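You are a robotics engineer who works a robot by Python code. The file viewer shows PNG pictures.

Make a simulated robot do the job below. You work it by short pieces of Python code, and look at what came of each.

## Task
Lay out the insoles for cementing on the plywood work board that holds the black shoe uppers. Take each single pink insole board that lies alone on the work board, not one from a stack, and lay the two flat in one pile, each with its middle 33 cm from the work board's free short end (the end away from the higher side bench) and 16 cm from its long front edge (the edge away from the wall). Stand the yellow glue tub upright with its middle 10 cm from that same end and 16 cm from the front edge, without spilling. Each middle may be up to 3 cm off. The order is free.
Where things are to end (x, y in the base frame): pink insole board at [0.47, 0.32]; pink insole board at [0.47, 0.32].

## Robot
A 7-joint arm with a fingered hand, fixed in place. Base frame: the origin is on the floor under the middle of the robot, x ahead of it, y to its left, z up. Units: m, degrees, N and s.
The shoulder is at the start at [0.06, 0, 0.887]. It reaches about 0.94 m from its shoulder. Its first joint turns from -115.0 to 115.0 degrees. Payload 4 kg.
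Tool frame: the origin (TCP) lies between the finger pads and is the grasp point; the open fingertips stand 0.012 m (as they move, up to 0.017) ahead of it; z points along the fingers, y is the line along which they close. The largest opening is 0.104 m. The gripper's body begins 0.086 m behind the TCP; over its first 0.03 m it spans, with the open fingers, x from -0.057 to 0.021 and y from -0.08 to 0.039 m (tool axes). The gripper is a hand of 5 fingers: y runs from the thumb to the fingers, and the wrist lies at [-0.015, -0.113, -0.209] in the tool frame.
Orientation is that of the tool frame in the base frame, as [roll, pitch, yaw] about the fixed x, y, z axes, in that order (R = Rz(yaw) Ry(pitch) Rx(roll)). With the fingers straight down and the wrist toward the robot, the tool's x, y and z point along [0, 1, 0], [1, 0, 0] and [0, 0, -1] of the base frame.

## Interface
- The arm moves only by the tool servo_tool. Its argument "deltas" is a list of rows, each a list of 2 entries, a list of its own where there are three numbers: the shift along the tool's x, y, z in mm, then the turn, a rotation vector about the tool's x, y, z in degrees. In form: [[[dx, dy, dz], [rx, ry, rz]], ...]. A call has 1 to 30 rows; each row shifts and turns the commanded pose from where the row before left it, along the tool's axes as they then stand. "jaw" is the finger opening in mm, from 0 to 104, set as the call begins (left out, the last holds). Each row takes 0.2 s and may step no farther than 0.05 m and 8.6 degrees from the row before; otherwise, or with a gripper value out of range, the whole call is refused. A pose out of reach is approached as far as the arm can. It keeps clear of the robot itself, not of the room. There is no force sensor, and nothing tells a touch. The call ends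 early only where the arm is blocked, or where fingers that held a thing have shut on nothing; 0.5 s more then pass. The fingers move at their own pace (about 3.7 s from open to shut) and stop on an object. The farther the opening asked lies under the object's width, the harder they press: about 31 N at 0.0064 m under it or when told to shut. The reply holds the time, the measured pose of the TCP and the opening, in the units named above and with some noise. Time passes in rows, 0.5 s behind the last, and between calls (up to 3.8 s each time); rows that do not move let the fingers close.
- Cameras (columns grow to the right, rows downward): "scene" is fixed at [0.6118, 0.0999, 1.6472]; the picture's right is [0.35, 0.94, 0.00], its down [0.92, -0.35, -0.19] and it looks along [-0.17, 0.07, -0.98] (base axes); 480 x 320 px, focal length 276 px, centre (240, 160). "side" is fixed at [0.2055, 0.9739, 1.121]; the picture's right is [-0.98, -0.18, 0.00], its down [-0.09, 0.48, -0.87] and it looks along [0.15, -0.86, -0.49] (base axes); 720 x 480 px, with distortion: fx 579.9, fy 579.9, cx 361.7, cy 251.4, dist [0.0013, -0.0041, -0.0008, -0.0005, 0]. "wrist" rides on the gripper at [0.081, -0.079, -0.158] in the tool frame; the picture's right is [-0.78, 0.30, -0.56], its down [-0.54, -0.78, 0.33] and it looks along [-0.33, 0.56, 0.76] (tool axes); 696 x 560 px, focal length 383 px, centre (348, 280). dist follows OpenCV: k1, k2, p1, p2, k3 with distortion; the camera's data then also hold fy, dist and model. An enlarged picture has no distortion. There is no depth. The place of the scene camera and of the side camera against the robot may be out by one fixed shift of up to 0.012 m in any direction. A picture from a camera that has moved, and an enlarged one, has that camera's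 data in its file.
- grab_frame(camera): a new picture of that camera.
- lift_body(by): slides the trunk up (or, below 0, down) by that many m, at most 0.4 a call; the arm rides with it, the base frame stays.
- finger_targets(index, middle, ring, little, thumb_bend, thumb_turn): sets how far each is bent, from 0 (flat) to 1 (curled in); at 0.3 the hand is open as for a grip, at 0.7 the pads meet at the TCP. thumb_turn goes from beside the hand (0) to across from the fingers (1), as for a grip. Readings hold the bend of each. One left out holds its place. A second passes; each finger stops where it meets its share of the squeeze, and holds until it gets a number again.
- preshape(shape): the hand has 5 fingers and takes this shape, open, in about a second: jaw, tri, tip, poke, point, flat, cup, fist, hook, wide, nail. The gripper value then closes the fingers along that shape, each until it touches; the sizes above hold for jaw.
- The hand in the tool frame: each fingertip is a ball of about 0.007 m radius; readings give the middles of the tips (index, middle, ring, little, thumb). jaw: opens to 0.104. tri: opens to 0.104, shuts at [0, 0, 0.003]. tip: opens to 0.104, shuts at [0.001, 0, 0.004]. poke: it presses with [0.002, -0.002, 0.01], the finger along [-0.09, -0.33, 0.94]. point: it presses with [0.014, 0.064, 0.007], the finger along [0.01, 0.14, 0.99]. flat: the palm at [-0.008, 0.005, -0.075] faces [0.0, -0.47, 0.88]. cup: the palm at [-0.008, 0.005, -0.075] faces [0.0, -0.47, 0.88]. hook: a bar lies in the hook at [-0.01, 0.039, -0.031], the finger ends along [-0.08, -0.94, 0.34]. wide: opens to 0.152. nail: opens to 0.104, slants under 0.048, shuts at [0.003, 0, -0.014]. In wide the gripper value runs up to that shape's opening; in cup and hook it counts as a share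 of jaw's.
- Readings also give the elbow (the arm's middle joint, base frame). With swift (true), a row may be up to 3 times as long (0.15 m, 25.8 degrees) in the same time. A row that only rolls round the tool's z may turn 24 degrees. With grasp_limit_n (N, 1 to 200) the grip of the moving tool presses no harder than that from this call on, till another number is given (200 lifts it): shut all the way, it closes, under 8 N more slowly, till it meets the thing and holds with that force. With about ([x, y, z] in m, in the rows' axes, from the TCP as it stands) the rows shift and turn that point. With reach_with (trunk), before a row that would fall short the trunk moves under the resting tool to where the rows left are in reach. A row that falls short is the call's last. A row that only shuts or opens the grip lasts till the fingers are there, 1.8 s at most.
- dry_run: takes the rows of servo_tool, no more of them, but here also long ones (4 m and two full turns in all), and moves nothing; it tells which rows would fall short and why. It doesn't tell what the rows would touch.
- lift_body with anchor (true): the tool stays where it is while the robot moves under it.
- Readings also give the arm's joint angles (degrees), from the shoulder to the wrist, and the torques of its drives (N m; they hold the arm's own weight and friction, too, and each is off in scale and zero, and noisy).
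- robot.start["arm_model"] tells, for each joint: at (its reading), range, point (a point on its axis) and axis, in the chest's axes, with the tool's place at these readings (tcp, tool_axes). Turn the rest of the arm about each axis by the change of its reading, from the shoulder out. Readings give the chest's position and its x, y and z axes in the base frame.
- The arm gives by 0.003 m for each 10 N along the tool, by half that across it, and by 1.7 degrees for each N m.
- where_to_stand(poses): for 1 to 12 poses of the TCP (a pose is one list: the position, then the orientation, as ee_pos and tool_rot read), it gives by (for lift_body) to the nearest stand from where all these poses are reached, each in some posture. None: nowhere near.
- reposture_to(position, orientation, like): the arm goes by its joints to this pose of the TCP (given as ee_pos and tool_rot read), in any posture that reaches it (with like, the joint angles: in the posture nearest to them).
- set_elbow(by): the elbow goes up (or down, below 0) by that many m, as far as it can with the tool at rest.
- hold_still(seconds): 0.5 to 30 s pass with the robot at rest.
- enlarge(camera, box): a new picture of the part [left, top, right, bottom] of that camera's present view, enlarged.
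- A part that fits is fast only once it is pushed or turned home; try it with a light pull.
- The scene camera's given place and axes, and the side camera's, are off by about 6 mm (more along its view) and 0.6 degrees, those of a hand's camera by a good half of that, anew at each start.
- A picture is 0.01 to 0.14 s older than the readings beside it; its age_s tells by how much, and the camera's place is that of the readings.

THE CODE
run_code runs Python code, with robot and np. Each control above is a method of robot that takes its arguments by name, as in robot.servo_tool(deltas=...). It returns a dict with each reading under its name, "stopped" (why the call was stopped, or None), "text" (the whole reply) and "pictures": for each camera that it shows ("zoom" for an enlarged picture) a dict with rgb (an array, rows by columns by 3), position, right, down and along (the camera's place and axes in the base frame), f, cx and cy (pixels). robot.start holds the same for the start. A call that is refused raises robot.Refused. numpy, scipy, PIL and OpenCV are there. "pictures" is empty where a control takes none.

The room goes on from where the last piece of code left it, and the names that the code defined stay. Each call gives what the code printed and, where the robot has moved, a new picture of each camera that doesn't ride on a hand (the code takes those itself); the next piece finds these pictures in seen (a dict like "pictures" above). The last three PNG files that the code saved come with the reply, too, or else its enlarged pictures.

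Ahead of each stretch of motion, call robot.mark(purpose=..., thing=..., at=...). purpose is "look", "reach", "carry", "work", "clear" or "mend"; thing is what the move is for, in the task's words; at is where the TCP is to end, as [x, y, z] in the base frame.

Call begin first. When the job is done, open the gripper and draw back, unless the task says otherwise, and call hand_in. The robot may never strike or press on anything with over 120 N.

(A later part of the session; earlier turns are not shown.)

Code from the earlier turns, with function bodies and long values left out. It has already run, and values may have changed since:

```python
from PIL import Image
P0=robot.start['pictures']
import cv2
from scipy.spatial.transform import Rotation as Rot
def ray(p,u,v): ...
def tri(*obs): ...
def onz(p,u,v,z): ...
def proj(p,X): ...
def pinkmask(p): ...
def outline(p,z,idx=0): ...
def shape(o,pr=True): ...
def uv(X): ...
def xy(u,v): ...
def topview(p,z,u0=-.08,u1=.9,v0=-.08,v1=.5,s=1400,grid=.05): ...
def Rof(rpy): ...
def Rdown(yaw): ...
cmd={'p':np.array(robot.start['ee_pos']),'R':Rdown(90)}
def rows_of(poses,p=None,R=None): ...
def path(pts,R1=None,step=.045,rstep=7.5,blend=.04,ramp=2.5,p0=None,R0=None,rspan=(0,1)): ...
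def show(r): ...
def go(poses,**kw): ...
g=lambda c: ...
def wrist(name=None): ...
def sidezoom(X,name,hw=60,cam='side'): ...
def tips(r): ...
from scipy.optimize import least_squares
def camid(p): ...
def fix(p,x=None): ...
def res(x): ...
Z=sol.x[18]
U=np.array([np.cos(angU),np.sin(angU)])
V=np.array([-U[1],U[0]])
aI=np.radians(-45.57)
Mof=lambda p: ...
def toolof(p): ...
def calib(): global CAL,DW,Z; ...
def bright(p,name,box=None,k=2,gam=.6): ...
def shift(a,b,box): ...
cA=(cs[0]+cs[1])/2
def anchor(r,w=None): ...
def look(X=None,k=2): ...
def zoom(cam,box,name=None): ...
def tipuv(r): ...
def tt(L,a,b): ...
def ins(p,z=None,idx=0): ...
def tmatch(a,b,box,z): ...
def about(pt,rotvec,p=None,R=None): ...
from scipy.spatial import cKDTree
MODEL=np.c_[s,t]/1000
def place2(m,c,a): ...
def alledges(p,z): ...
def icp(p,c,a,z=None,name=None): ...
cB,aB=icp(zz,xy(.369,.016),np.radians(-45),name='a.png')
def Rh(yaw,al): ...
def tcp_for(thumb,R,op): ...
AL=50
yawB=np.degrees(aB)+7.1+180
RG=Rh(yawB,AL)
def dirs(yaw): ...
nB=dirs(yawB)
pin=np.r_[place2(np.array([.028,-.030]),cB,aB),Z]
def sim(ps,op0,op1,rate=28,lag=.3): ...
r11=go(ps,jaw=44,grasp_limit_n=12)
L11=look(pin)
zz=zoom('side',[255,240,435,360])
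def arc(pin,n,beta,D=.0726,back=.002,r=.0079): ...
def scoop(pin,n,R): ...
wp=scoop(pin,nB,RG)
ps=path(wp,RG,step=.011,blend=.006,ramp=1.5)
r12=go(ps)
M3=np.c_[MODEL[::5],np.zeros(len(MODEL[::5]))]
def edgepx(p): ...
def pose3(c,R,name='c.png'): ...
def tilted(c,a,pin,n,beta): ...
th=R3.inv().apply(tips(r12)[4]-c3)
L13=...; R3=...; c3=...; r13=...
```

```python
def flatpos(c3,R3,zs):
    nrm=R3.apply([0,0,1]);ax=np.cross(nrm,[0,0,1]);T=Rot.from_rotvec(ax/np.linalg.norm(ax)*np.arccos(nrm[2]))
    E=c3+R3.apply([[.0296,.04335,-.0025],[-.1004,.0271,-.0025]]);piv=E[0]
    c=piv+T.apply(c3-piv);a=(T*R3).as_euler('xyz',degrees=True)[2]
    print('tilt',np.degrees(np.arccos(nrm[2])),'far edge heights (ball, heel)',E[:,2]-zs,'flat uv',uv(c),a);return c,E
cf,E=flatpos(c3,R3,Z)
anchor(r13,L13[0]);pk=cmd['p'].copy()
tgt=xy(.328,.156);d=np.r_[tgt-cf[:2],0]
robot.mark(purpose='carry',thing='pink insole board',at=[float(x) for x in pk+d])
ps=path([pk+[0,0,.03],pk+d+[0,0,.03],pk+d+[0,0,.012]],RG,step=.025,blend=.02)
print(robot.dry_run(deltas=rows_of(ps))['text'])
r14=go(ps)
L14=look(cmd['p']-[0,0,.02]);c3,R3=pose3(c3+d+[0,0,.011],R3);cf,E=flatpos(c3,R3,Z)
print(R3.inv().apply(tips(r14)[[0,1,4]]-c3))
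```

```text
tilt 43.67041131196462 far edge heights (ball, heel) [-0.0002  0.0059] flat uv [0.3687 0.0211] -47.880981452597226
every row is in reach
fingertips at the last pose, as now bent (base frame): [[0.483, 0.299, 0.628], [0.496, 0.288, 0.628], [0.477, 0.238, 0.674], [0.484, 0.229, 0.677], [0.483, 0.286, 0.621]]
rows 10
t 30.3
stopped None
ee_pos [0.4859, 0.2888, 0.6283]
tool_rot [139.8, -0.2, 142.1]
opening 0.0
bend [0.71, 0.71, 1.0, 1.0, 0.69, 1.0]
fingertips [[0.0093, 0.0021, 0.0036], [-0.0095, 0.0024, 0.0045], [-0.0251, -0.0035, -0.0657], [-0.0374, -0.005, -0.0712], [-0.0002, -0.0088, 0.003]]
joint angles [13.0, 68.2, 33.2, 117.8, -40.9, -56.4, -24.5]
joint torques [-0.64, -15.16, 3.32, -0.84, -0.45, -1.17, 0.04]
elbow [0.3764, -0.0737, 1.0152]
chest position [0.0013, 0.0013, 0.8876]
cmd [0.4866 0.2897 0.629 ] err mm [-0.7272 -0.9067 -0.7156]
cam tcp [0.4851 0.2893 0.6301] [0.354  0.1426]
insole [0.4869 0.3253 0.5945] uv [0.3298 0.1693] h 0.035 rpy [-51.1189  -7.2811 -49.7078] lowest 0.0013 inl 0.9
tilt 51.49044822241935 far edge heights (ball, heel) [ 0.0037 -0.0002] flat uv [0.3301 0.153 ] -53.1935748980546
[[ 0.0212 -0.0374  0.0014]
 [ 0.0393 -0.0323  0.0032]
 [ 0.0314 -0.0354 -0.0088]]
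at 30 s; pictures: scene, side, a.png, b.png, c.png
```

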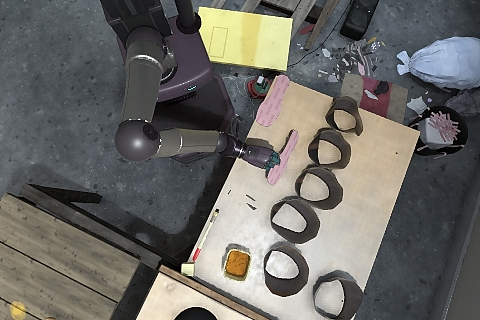

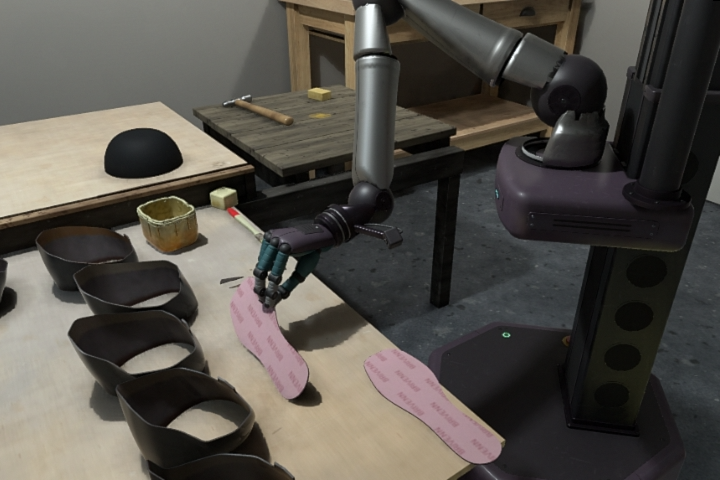

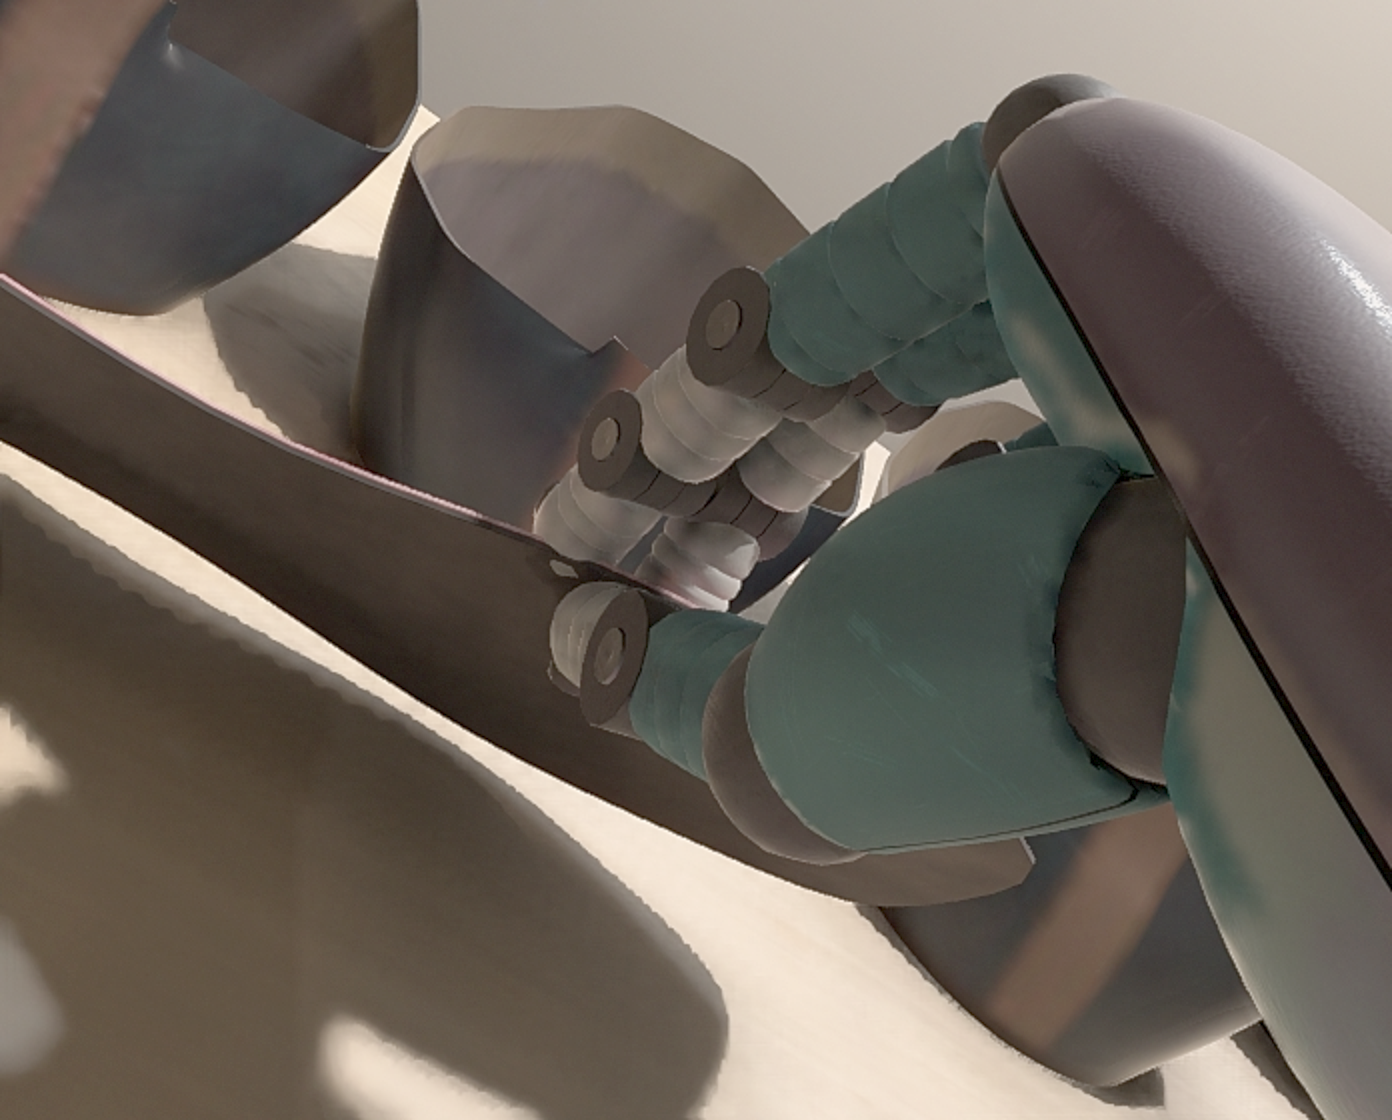

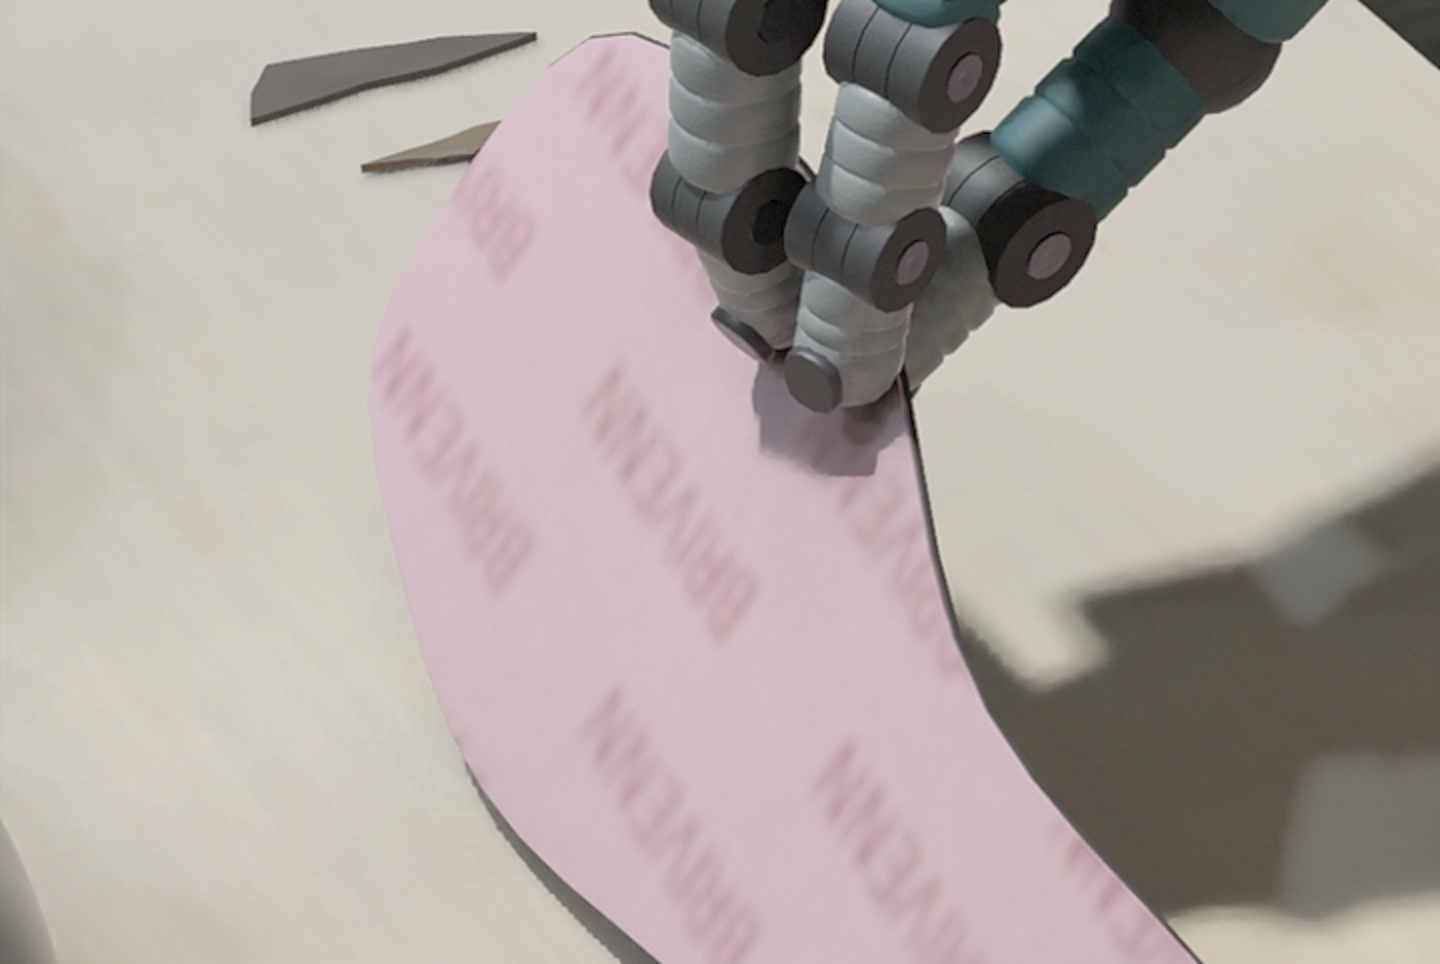

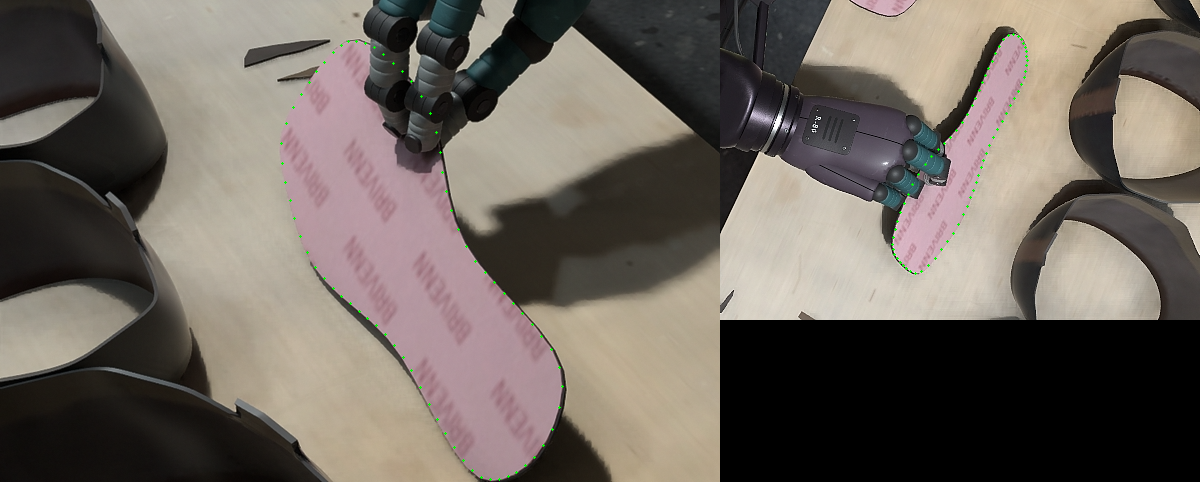

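```python
anchor(r14,L14[0])
RP=Rh(yawB+5,AL)
r15=go(path([cmd['p']+np.r_[.004*V-.002*U,-.0045]],RP,step=.003,rstep=2.6,ramp=1))
c3,R3=pose3(c3+[0,0,-.002],Rot.from_rotvec([0,0,.07])*R3);cf,E=flatpos(c3,R3,Z)
th=R3.inv().apply(tips(r15)[4]-c3);print('thumb',th)
def letdown(E,r,zs,R,op=30,W=.085,hmin=.0125):
    e=E[0]-E[1];e[2]=0;e/=np.linalg.norm(e);n=np.cross([0,0,1],e)
    t0=cmd['p']+R.apply(r['fingertips'][4]);X0=(E[0]-t0)@n;piv=t0+X0*n;piv[2]=zs
    h0=t0[2]-zs;rho0=np.hypot(X0,h0);g0=np.arctan2(h0,X0);hm=Z+hmin-zs
    rho1=np.hypot(W+.003,hm);g1=np.arcsin(hm/rho1);print('rho',rho0,rho1,np.degrees([g0,g1]))
    ps=[]
    for i,(f,k) in enumerate(zip([.14,.27,.42,.58,.74,.88,.97,1],[.1,.3,.5,.65,.78,.88,1,1.3])):
        gm=g0+(g1-g0)*f;rho=rho0+(rho1-rho0)*k
        ps.append((tcp_for(piv-n*rho*np.cos(gm)+[0,0,rho*np.sin(gm)],R,min(op,2+28*((i+1)*.2+.25))),R))
    ps+=[(ps[-1][0]-n*dd,R) for dd in(.006,.014,.02)]
    return ps
ps=letdown(E,r15,Z,RP);sim(ps,2,30)
if abs(E[:,2]-Z).max()<.003:
    robot.mark(purpose='clear',thing='pink insole board',at=[float(x) for x in ps[-1][0]])
    r16=go(ps,jaw=30)
    L16=look(np.r_[tgt,Z+.01]);c3,R3=pose3(np.r_[cf[:2],Z+.0025],Rot.from_rotvec([0,0,np.radians(-49)]))
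```

```text
rows 4
t 31.6
stopped None
ee_pos [0.4858, 0.2945, 0.6239]
tool_rot [139.7, -0.1, 147.1]
opening 0.0
bend [0.7, 0.71, 1.0, 1.0, 0.69, 1.0]
fingertips [[0.0092, 0.0038, 0.0043], [-0.0098, 0.0019, 0.0044], [-0.0251, -0.0035, -0.0657], [-0.0374, -0.005, -0.0712], [-0.0002, -0.0088, 0.003]]
joint angles [13.6, 68.9, 32.7, 114.9, -49.0, -53.0, -20.0]
joint torques [0.73, -16.08, 3.06, -1.35, -0.32, -1.03, 0.13]
elbow [0.3773, -0.0767, 1.0139]
chest position [0.0013, 0.0013, 0.8875]
cmd [0.4869 0.2933 0.6247] err mm [-1.1343  1.2099 -0.7901]
insole [0.4875 0.3329 0.5905] uv [0.3248 0.1751] h 0.031 rpy [-47.2961  -5.8135 -48.9792] lowest 0.0011 inl 0.89
tilt 47.567502294041674 far edge heights (ball, heel) [ 0.0006 -0.0007] flat uv [0.3251 0.1606] -51.52660524347818
thumb [ 0.0318 -0.0374 -0.0076]
rho 0.08162086156562114 0.08888335052190596 [44.5571  8.0845]
0 16 thumb [354. 136.  52.] fingers [349. 160.  71.]
1 22 thumb [354. 131.  47.] fingers [348. 159.  70.]
2 27 thumb [354. 125.  41.] fingers [347. 158.  68.]
3 30 thumb [354. 121.  34.] fingers [347. 155.  62.]
4 30 thumb [354. 117.  26.] fingers [347. 151.  55.]
5 30 thumb [354. 114.  19.] fingers [347. 149.  47.]
6 30 thumb [354. 112.  14.] fingers [347. 147.  42.]
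7 30 thumb [354. 110.  13.] fingers [347. 144.  41.]
8 30 thumb [354. 104.  13.] fingers [347. 138.  41.]
9 30 thumb [354.  96.  13.] fingers [347. 130.  41.]
10 30 thumb [354.  90.  13.] fingers [347. 124.  41.]
rows 11
t 34.3
stopped None
ee_pos [0.4562, 0.2666, 0.5882]
tool_rot [139.8, 0.1, 147.0]
opening 0.0294
bend [0.58, 0.59, 0.95, 0.96, 0.59, 1.0]
fingertips [[0.0077, 0.0222, 0.004], [-0.0088, 0.022, 0.004], [-0.0247, -0.0071, -0.055], [-0.0356, -0.0082, -0.0619], [0.0, -0.0227, 0.0031]]
joint angles [15.7, 74.0, 28.2, 117.3, -53.1, -58.7, -23.4]
joint torques [0.43, -16.52, 3.1, 0.69, -0.44, -1.28, 0.08]
elbow [0.3857, -0.0915, 0.9847]
chest position [0.0012, 0.0012, 0.8875]
cmd [0.4566 0.2647 0.589 ] err mm [-0.3727  1.9081 -0.836 ]
cam tcp [0.4566 0.2663 0.5903] [0.35   0.1062]
insole [0.4804 0.3251 0.5613] uv [0.3253 0.1646] h 0.0018 rpy [  0.2521  -0.0094 -49.6104] lowest 0.0016 inl 0.92
at 34 s; pictures: scene, side, a.png, b.png, c.png
```

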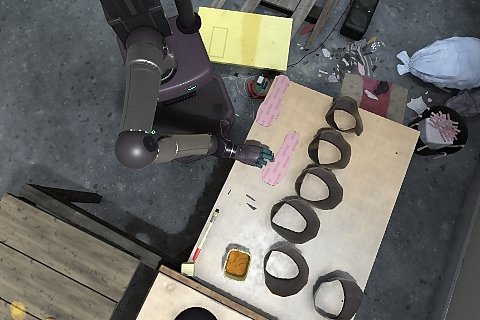

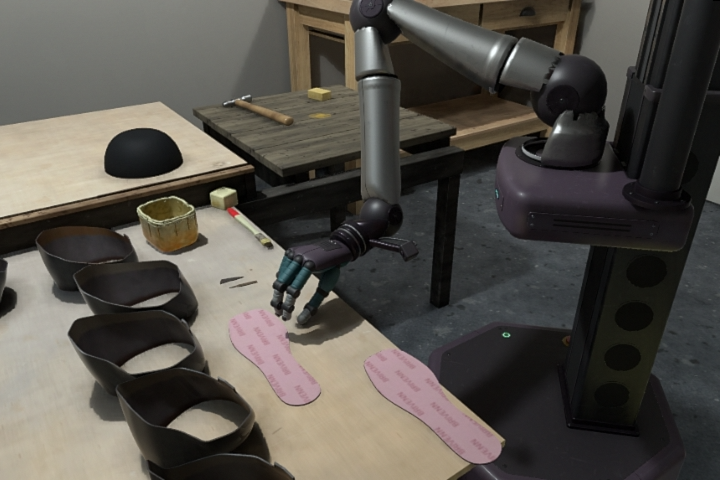

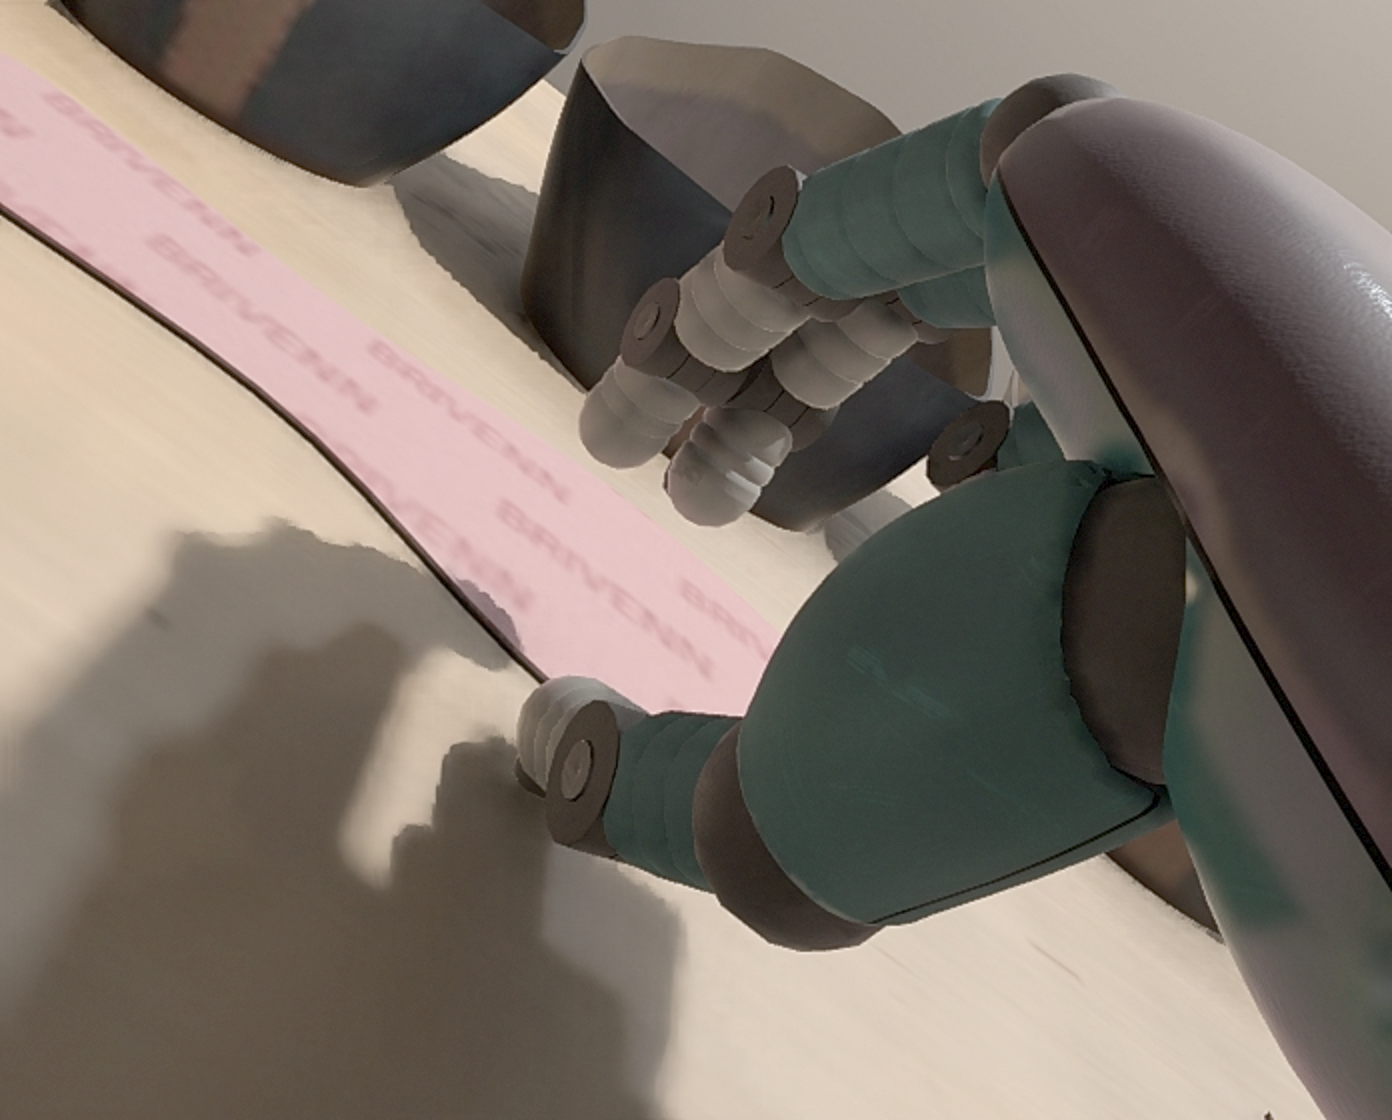

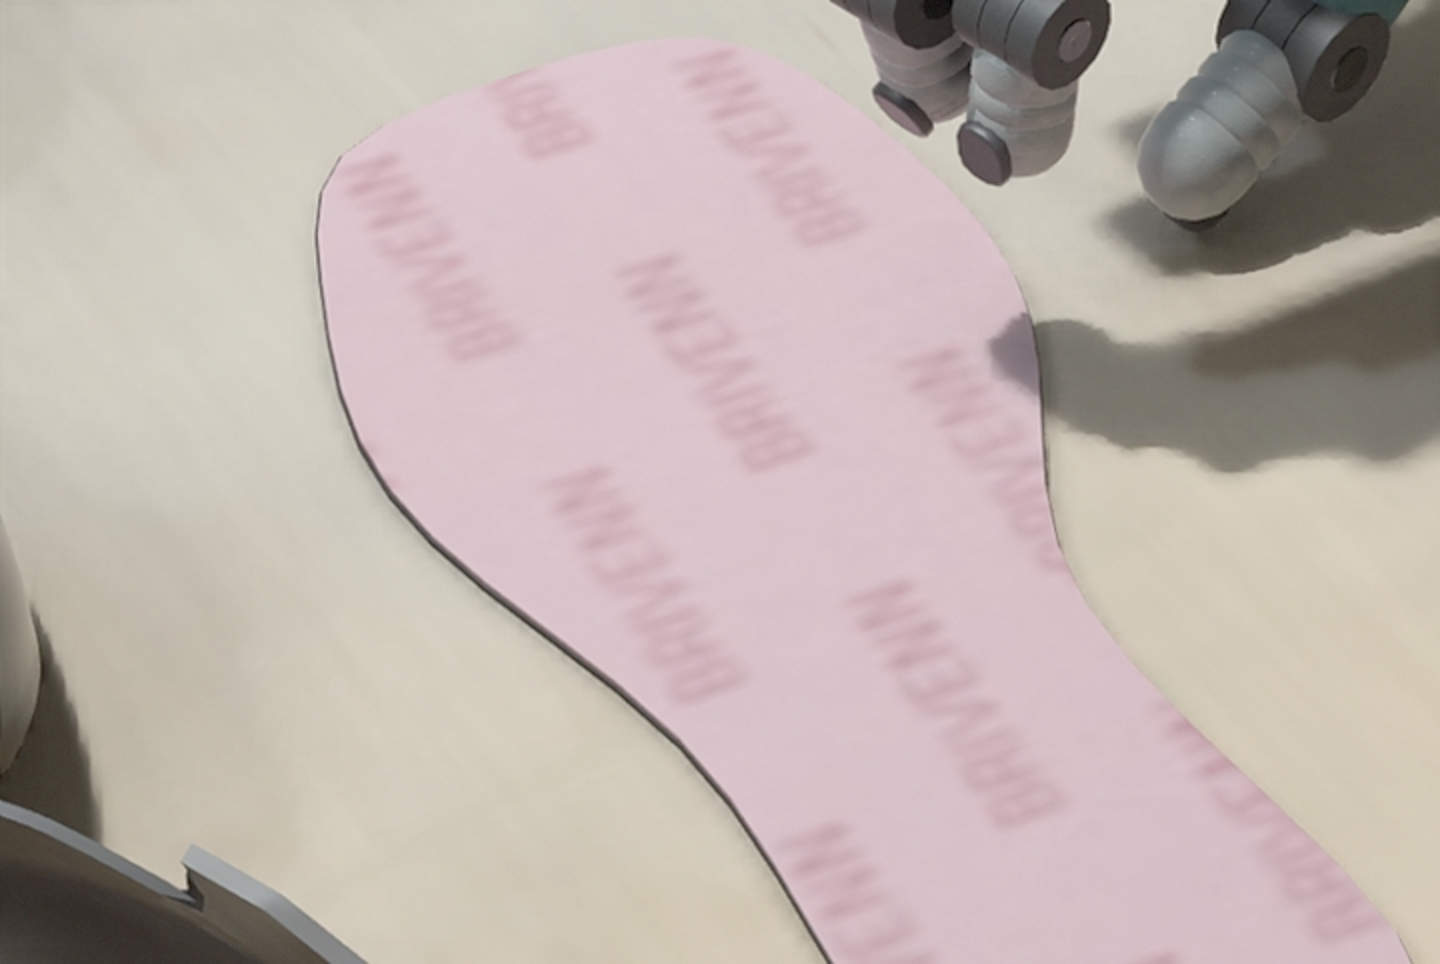

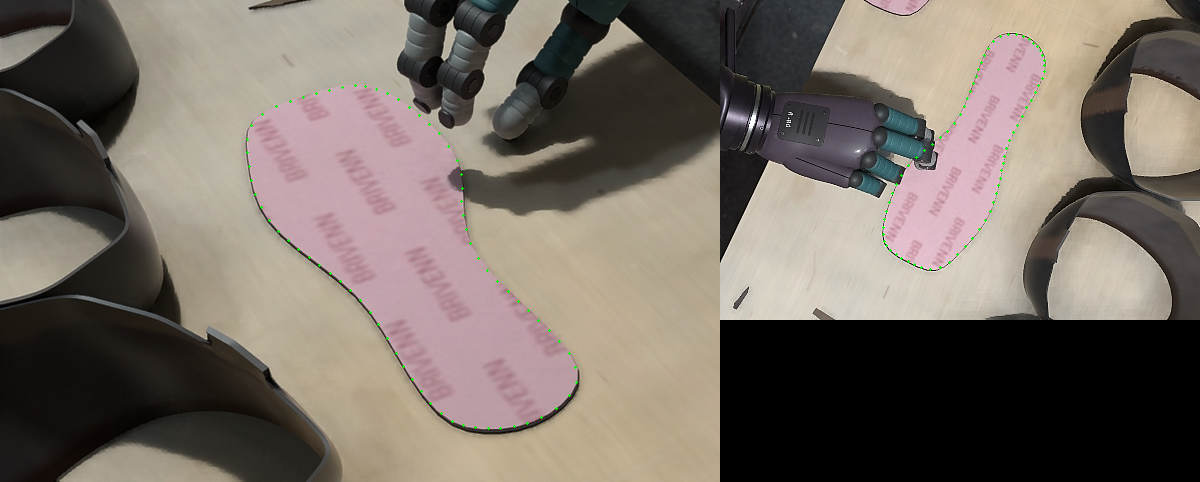

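```python
cB2,aB2=c3[:2].copy(),np.radians(R3.as_euler('xyz',degrees=True)[2])
anchor(r16,L16[0])
zz=zoom('side',[340,340,550,480]);cA,aA=icp(zz,cA,aI)
def fing_for(f,R,op): return np.asarray(f)-R.apply([0,op/2000+.0075,.004])
def P6(p,R): return [*map(float,p),*map(float,R.as_euler('xyz',degrees=True))]
am=robot.start['arm_model']
def fk(q,lift=0):
    T=np.eye(4);pts=[]
    for i in range(7):
        pts.append(T[:3,:3]@am['point'][i]+T[:3,3])
        R=Rot.from_rotvec(np.array(am['axis'][i])*np.radians(q[i]-am['at'][i])).as_matrix();A=np.eye(4);A[:3,:3]=R;A[:3,3]=am['point'][i]-R@am['point'][i];T=T@A
    o=np.array([.0017,0,.8867+lift])
    return T[:3,:3]@am['tcp']+T[:3,3]+o,Rot.from_matrix(T[:3,:3]@np.array(am['tool_axes']).T),np.array(pts)+o
lo,hi=np.array(am['range']).T
def ik(p,R,q0,lift=0):
    def f(q):
        a,S,_=fk(q,lift);return np.r_[(a-p)*1000,(S.inv()*R).as_rotvec()*300,(q-q0)*.01]
    s=least_squares(f,np.clip(q0,lo+.1,hi-.1),bounds=(lo,hi));return s.x,np.linalg.norm(s.fun[:6])
for al in(50,58):
  for du in(0,.05,.1):
    R=Rh(np.degrees(aA)+187.1,al);n=dirs(np.degrees(aA)+187.1)
    f0_=np.r_[place2(np.array([.020,-.003]),cA,aA),Z+.008];dd=np.r_[du*U-.021*V,0]
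    pinA=np.r_[place2(np.array([.025,-.030]),cA,aA),Z]+dd
    poses=[(fing_for(f0_+[0,0,.07],R,60),R),(fing_for(f0_,R,60),R),(fing_for(f0_+dd,R,60),R),(tcp_for(arc(pinA,n,al),R,2),R),(tcp_for(arc(pinA,n,al),R,2)+[0,0,.03],R)]
    print(al,du,robot.where_to_stand(poses=[P6(*x) for x in poses])['text'])
    if du==0:
      for lift in(.1,.15,.2):
        q=np.array(r16['joint angles'])
        for x in poses[1:4]:
            q,e=ik(*x,q,lift);J=fk(q,lift)[2];print('  ',lift,np.round(q),round(e,1),'elbow',J[3],'wrist',J[5])
print(tri((fix(P0['side']),499,178),(fix(P0['scene']),191.5,88.5)))
```

```text
insole [0.2417 0.3843] [0.1146 0.0377] -45.643546416225874 inliers 1.0
50 0 by: None
   0.1 [ -3. 119.  29. 112. -44. -91. -57.] 0.0 elbow [0.3664 0.0136 0.8178] wrist [0.1078 0.1609 0.6338]
   0.1 [ -2. 120.  27. 114. -46. -93. -58.] 0.0 elbow [0.3628 0.0114 0.8112] wrist [0.0929 0.1461 0.6338]
   0.1 [ -1. 112.  35. 124. -39. -92. -64.] 0.0 elbow [0.3846 0.0064 0.8554] wrist [0.111  0.1662 0.7067]
   0.15 [ -2. 125.  28. 103. -48. -87. -54.] 0.0 elbow [0.348  0.009  0.8379] wrist [0.1078 0.1609 0.6338]
   0.15 [ -1. 126.  25. 104. -49. -90. -54.] 0.0 elbow [0.3444 0.0059 0.8326] wrist [0.0929 0.1461 0.6338]
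   0.15 [ -0. 118.  32. 116. -44. -89. -61.] 0.0 elbow [0.3703 0.0015 0.8744] wrist [0.111  0.1662 0.7067]
   0.2 [ -2. 130.  27.  93. -51. -84. -50.] 0.0 elbow [0.3267 0.0081 0.86  ] wrist [0.1078 0.1609 0.6338]
   0.2 [ -1. 131.  25.  94. -52. -87. -50.] 0.0 elbow [0.3232 0.0043 0.8559] wrist [0.0929 0.1461 0.6338]
   0.2 [  0. 123.  30. 107. -47. -86. -57.] 0.0 elbow [ 0.3537 -0.0003  0.896 ] wrist [0.111  0.1662 0.7067]
50 0.05 by: 0.1
50 0.1 by: 0.1
58 0 by: None
   0.1 [ -7. 113.  31. 117. -31. -89. -56.] 0.0 elbow [0.3813 0.0372 0.8525] wrist [0.115  0.17   0.6683]
   0.1 [ -6. 114.  29. 119. -33. -92. -57.] 0.0 elbow [0.378  0.0357 0.8444] wrist [0.1002 0.1552 0.6683]
   0.1 [ -5. 105.  39. 127. -24. -88. -62.] 0.0 elbow [0.3979 0.0304 0.8996] wrist [0.1254 0.1843 0.7429]
   0.15 [ -5. 119.  30. 108. -36. -85. -54.] 0.0 elbow [0.3654 0.0289 0.8679] wrist [0.115  0.17   0.6683]
   0.15 [ -5. 120.  27. 110. -37. -88. -55.] 0.0 elbow [0.362  0.0262 0.8614] wrist [0.1002 0.1552 0.6683]
   0.15 [ -4. 111.  36. 119. -29. -86. -61.] 0.0 elbow [0.3864 0.0238 0.912 ] wrist [0.1254 0.1843 0.7429]
   0.2 [ -5. 125.  29.  99. -40. -82. -52.] 0.0 elbow [0.3462 0.0235 0.8864] wrist [0.115  0.17   0.6683]
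   0.2 [ -4. 126.  26. 100. -41. -84. -52.] 0.0 elbow [0.3428 0.0199 0.8812] wrist [0.1002 0.1552 0.6683]
   0.2 [ -3. 117.  33. 111. -34. -83. -58.] 0.0 elbow [0.3717 0.0186 0.9283] wrist [0.1254 0.1843 0.7429]
58 0.05 by: None
58 0.1 by: 0.1
(array([0.1629, 0.0846, 0.7653]), [0.0058, 0.0058])
at 34 s; pictures: scene, side, 145_zoom.png
```

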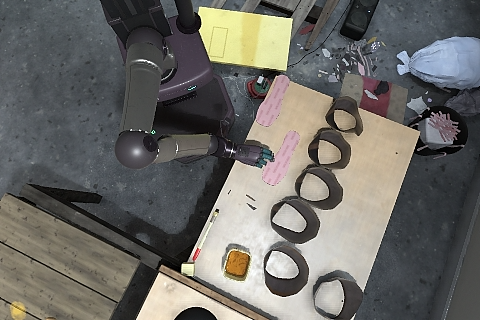

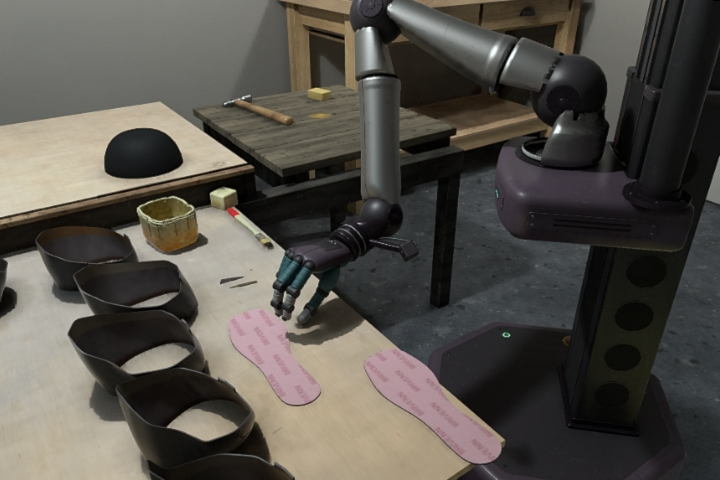

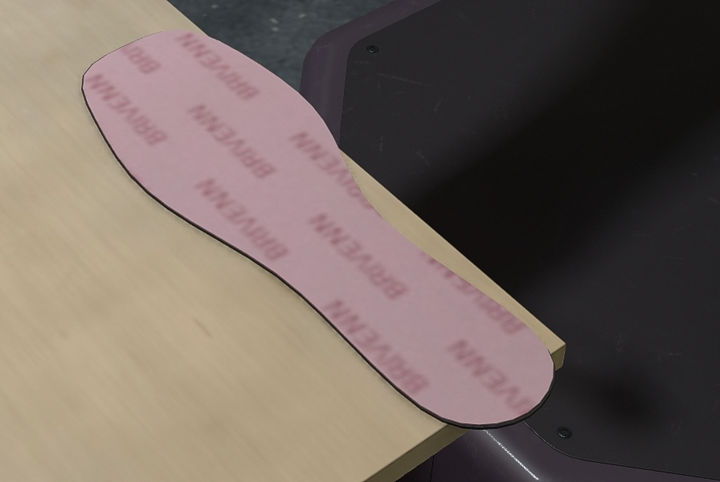

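```python
def dry(ps): return robot.dry_run(deltas=rows_of(ps))['text'].split('\nfingertips')[0][:150]
yawA=np.degrees(aA)+187.1
for al,yw,s_ in((60,0,.06),(65,0,.06),(70,0,.06),(75,0,.06),(70,0,.025),(75,0,.025),(80,0,.025),(60,15,.06),(60,25,.06),(55,25,.04),(50,30,.04)):
    R=Rh(yawA+yw,al);f0_=np.r_[place2(np.array([s_,0]),cA,aA),Z+.008]
    x=(fing_for(f0_,R,80),R);q,e=ik(*x,np.array(r16['joint angles']));J=fk(q)[2]
    print(al,yw,s_,'wrist',J[5],dry([(x[0]+[0,0,.06],R),x]))
R=Rh(yawA,50);n=dirs(yawA)
for du in(.15,.18,.21,.24):
    pinA=np.r_[place2(np.array([.025,-.030]),cA,aA)+du*U-.021*V,Z]
    print(du,dry([(tcp_for(pinA-.03*n+[0,0,-.03],R,44),R)]+[(p,R) for p in scoop(pinA,n,R)]))
for u,v,z in((209,77,.765),(191.5,88.5,.765),(140,101,.765),(207,60,.78)):print(onz(fix(P0['scene']),u,v,z))
```

```text
60 0 0.06 wrist [0.142  0.1396 0.6717] would fall short: row 1, 2 (row 1: the arm would meet the robot's body; short by 0.064 m and 3.0 degrees; the last pose is in reach with the trunk mov
65 0 0.06 wrist [0.1483 0.1475 0.6927] would fall short: row 1, 2 (row 1: the arm would meet the robot's body; short by 0.061 m and 5.0 degrees; the last pose is in reach with the trunk mov
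70 0 0.06 wrist [0.1556 0.1567 0.7128] would fall short: row 1, 2 (row 1: the arm would meet the robot's body; short by 0.056 m and 5.0 degrees; the last pose is in reach with the trunk mov
75 0 0.06 wrist [0.1641 0.1673 0.7318] would fall short: row 1, 2 (row 1: the arm would meet the robot's body; short by 0.05 m and 6.0 degrees; the last pose is in reach with the trunk move
70 0 0.025 wrist [0.1312 0.1817 0.7128] would fall short: row 1, 2 (row 1: the arm would meet the robot's body; short by 0.085 m and 7.0 degrees; the last pose is in reach with the trunk mov
75 0 0.025 wrist [0.1396 0.1923 0.7318] would fall short: row 1, 2 (row 1: the arm would meet the robot's body; short by 0.079 m and 8.0 degrees; the last pose is in reach with the trunk mov
80 0 0.025 wrist [0.149  0.2041 0.7495] would fall short: row 1, 2 (row 1: the arm would meet the robot's body; short by 0.073 m and 9.0 degrees; the last pose is in reach with the trunk mov
60 15 0.06 wrist [0.1991 0.1099 0.6716] would fall short: row 1, 2 (row 1: the arm would meet the robot's body; short by 0.01 m and 1.0 degrees; another posture of the arm reaches the last p
60 25 0.06 wrist [0.2406 0.0987 0.6716] every row is in reach
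55 25 0.04 wrist [0.2247 0.1051 0.6498] every row is in reach
50 30 0.04 wrist [0.2458 0.096  0.6273] every row is in reach
0.15 every row is in reach
0.18 every row is in reach
0.21 every row is in reach
0.24 every row is in reach
[0.1496 0.1554 0.765 ]
[0.1692 0.0854 0.765 ]
[ 0.1525 -0.0931  0.765 ]
[0.0956 0.1683 0.78  ]
at 34 s; pictures: scene, side
```

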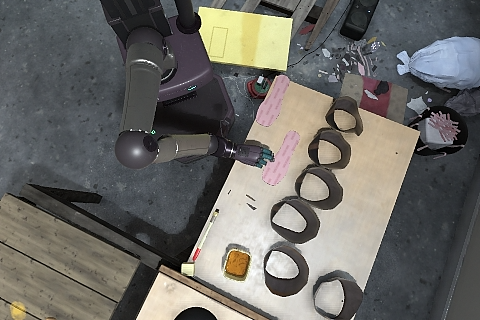

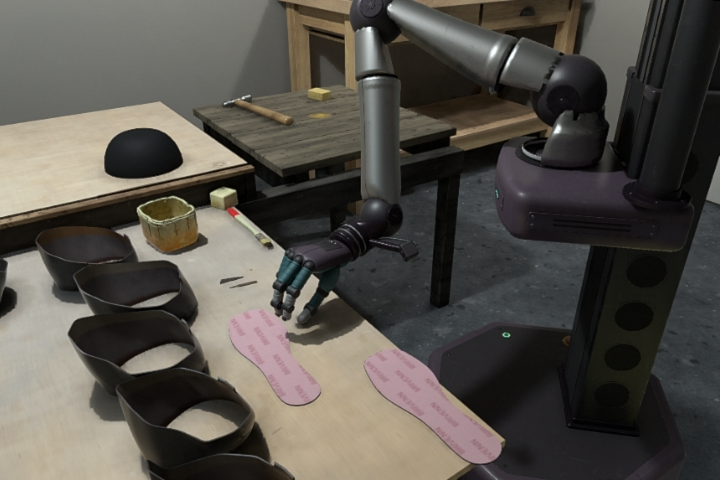

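```python
RD=Rh(yawA+28,50);nD=dirs(yawA+28)
fA=np.r_[place2(np.array([.05,0.]),cA,aA),Z+.0025+.0068]
touch=fing_for(fA,RD,62)
ps=path([cmd['p']+np.r_[-.01*V,.035],touch+np.r_[.05*U-.022*V,.058],touch+np.r_[.012*U-.016*V,.022],touch+[0,0,.010],touch+[0,0,-.002]],RD,step=.03,blend=.025,ramp=2.5,rspan=(0,.8))
ps=ps[:-1]+[((ps[-2][0]+ps[-1][0]*2)/3,RD),ps[-1]]
sim(ps,30,62);print(dry(ps))
```

```text
0 44 thumb [354.  84.  14.] fingers [344. 129.  51.]
1 50 thumb [355.  78.  28.] fingers [343. 126.  69.]
2 55 thumb [341.  58.  37.] fingers [325. 110.  82.]
3 61 thumb [323.  37.  32.] fingers [302.  92.  80.]
4 62 thumb [304.  18.  28.] fingers [280.  73.  77.]
5 62 thumb [284.   0.  25.] fingers [258.  54.  74.]
6 62 thumb [265. -18.  22.] fingers [236.  34.  70.]
7 62 thumb [244. -31.  13.] fingers [212.  20.  62.]
8 62 thumb [223. -30.  -5.] fingers [190.  19.  44.]
9 62 thumb [205. -20. -23.] fingers [171.  29.  25.]
10 62 thumb [198. -12. -36.] fingers [165.  37.  13.]
11 62 thumb [198. -12. -40.] fingers [165.  37.   9.]
12 62 thumb [198. -12. -41.] fingers [165.  37.   7.]
every row is in reach
at 34 s; pictures: scene, side
```

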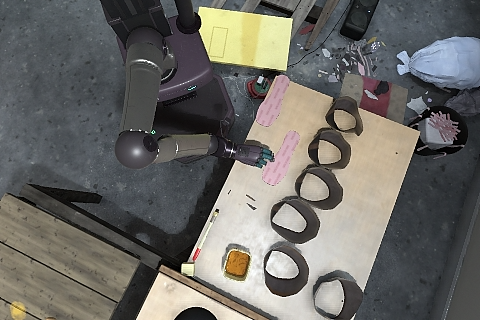

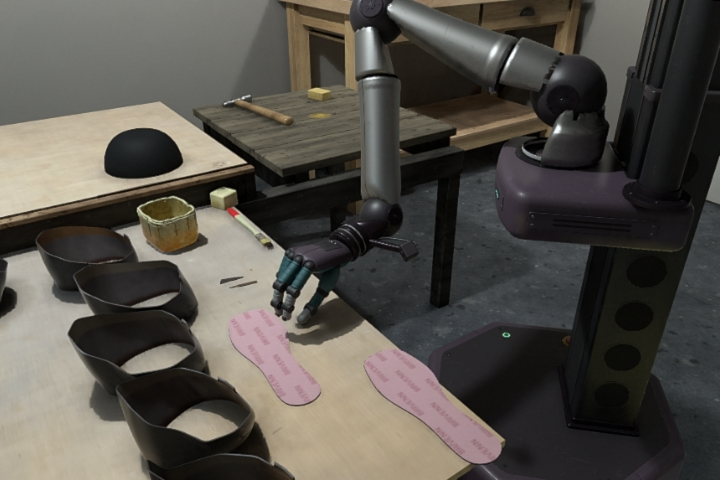

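```python
ps[0]=(ps[0][0]+[0,0,.003],ps[0][1])
robot.mark(purpose='reach',thing='pink insole board',at=[float(x) for x in ps[-1][0]])
r17=go(ps,jaw=62)
L17=look(fA);T=tips(r17)[[0,1,4]];print(np.c_[uv(T),T[:,2]-Z])
zz=zoom('side',[340,340,550,480]);icp(zz,cA,aI)
```

```text
rows 13
t 37.4
stopped None
ee_pos [0.2709, 0.3171, 0.5456]
tool_rot [139.6, 0.0, 169.2]
opening 0.0638
bend [0.46, 0.45, 0.95, 0.96, 0.46, 1.0]
fingertips [[0.0081, 0.0389, 0.0044], [-0.0085, 0.0392, 0.0037], [-0.0247, -0.0071, -0.055], [-0.0356, -0.0082, -0.0619], [0.0003, -0.039, 0.0029]]
joint angles [8.0, 86.8, 24.7, 124.0, -65.2, -61.1, -37.5]
joint torques [0.12, -12.49, 1.38, 2.01, -0.28, -0.24, 0.07]
elbow [0.4064, -0.0518, 0.9065]
chest position [0.0009, 0.0012, 0.8874]
cmd [0.2708 0.317  0.5451] err mm [0.1124 0.1002 0.5145]
cam tcp [0.2707 0.3176 0.5463] [0.1823 0.011 ]
[[ 0.1578  0.0331  0.008 ]
 [ 0.1717  0.0422  0.0087]
 [ 0.1982 -0.0124 -0.0414]]
insole [0.2417 0.3844] [0.1146 0.0377] -45.631910657794684 inliers 0.8185185185185185
at 37 s; pictures: scene, side, a.png, b.png
```

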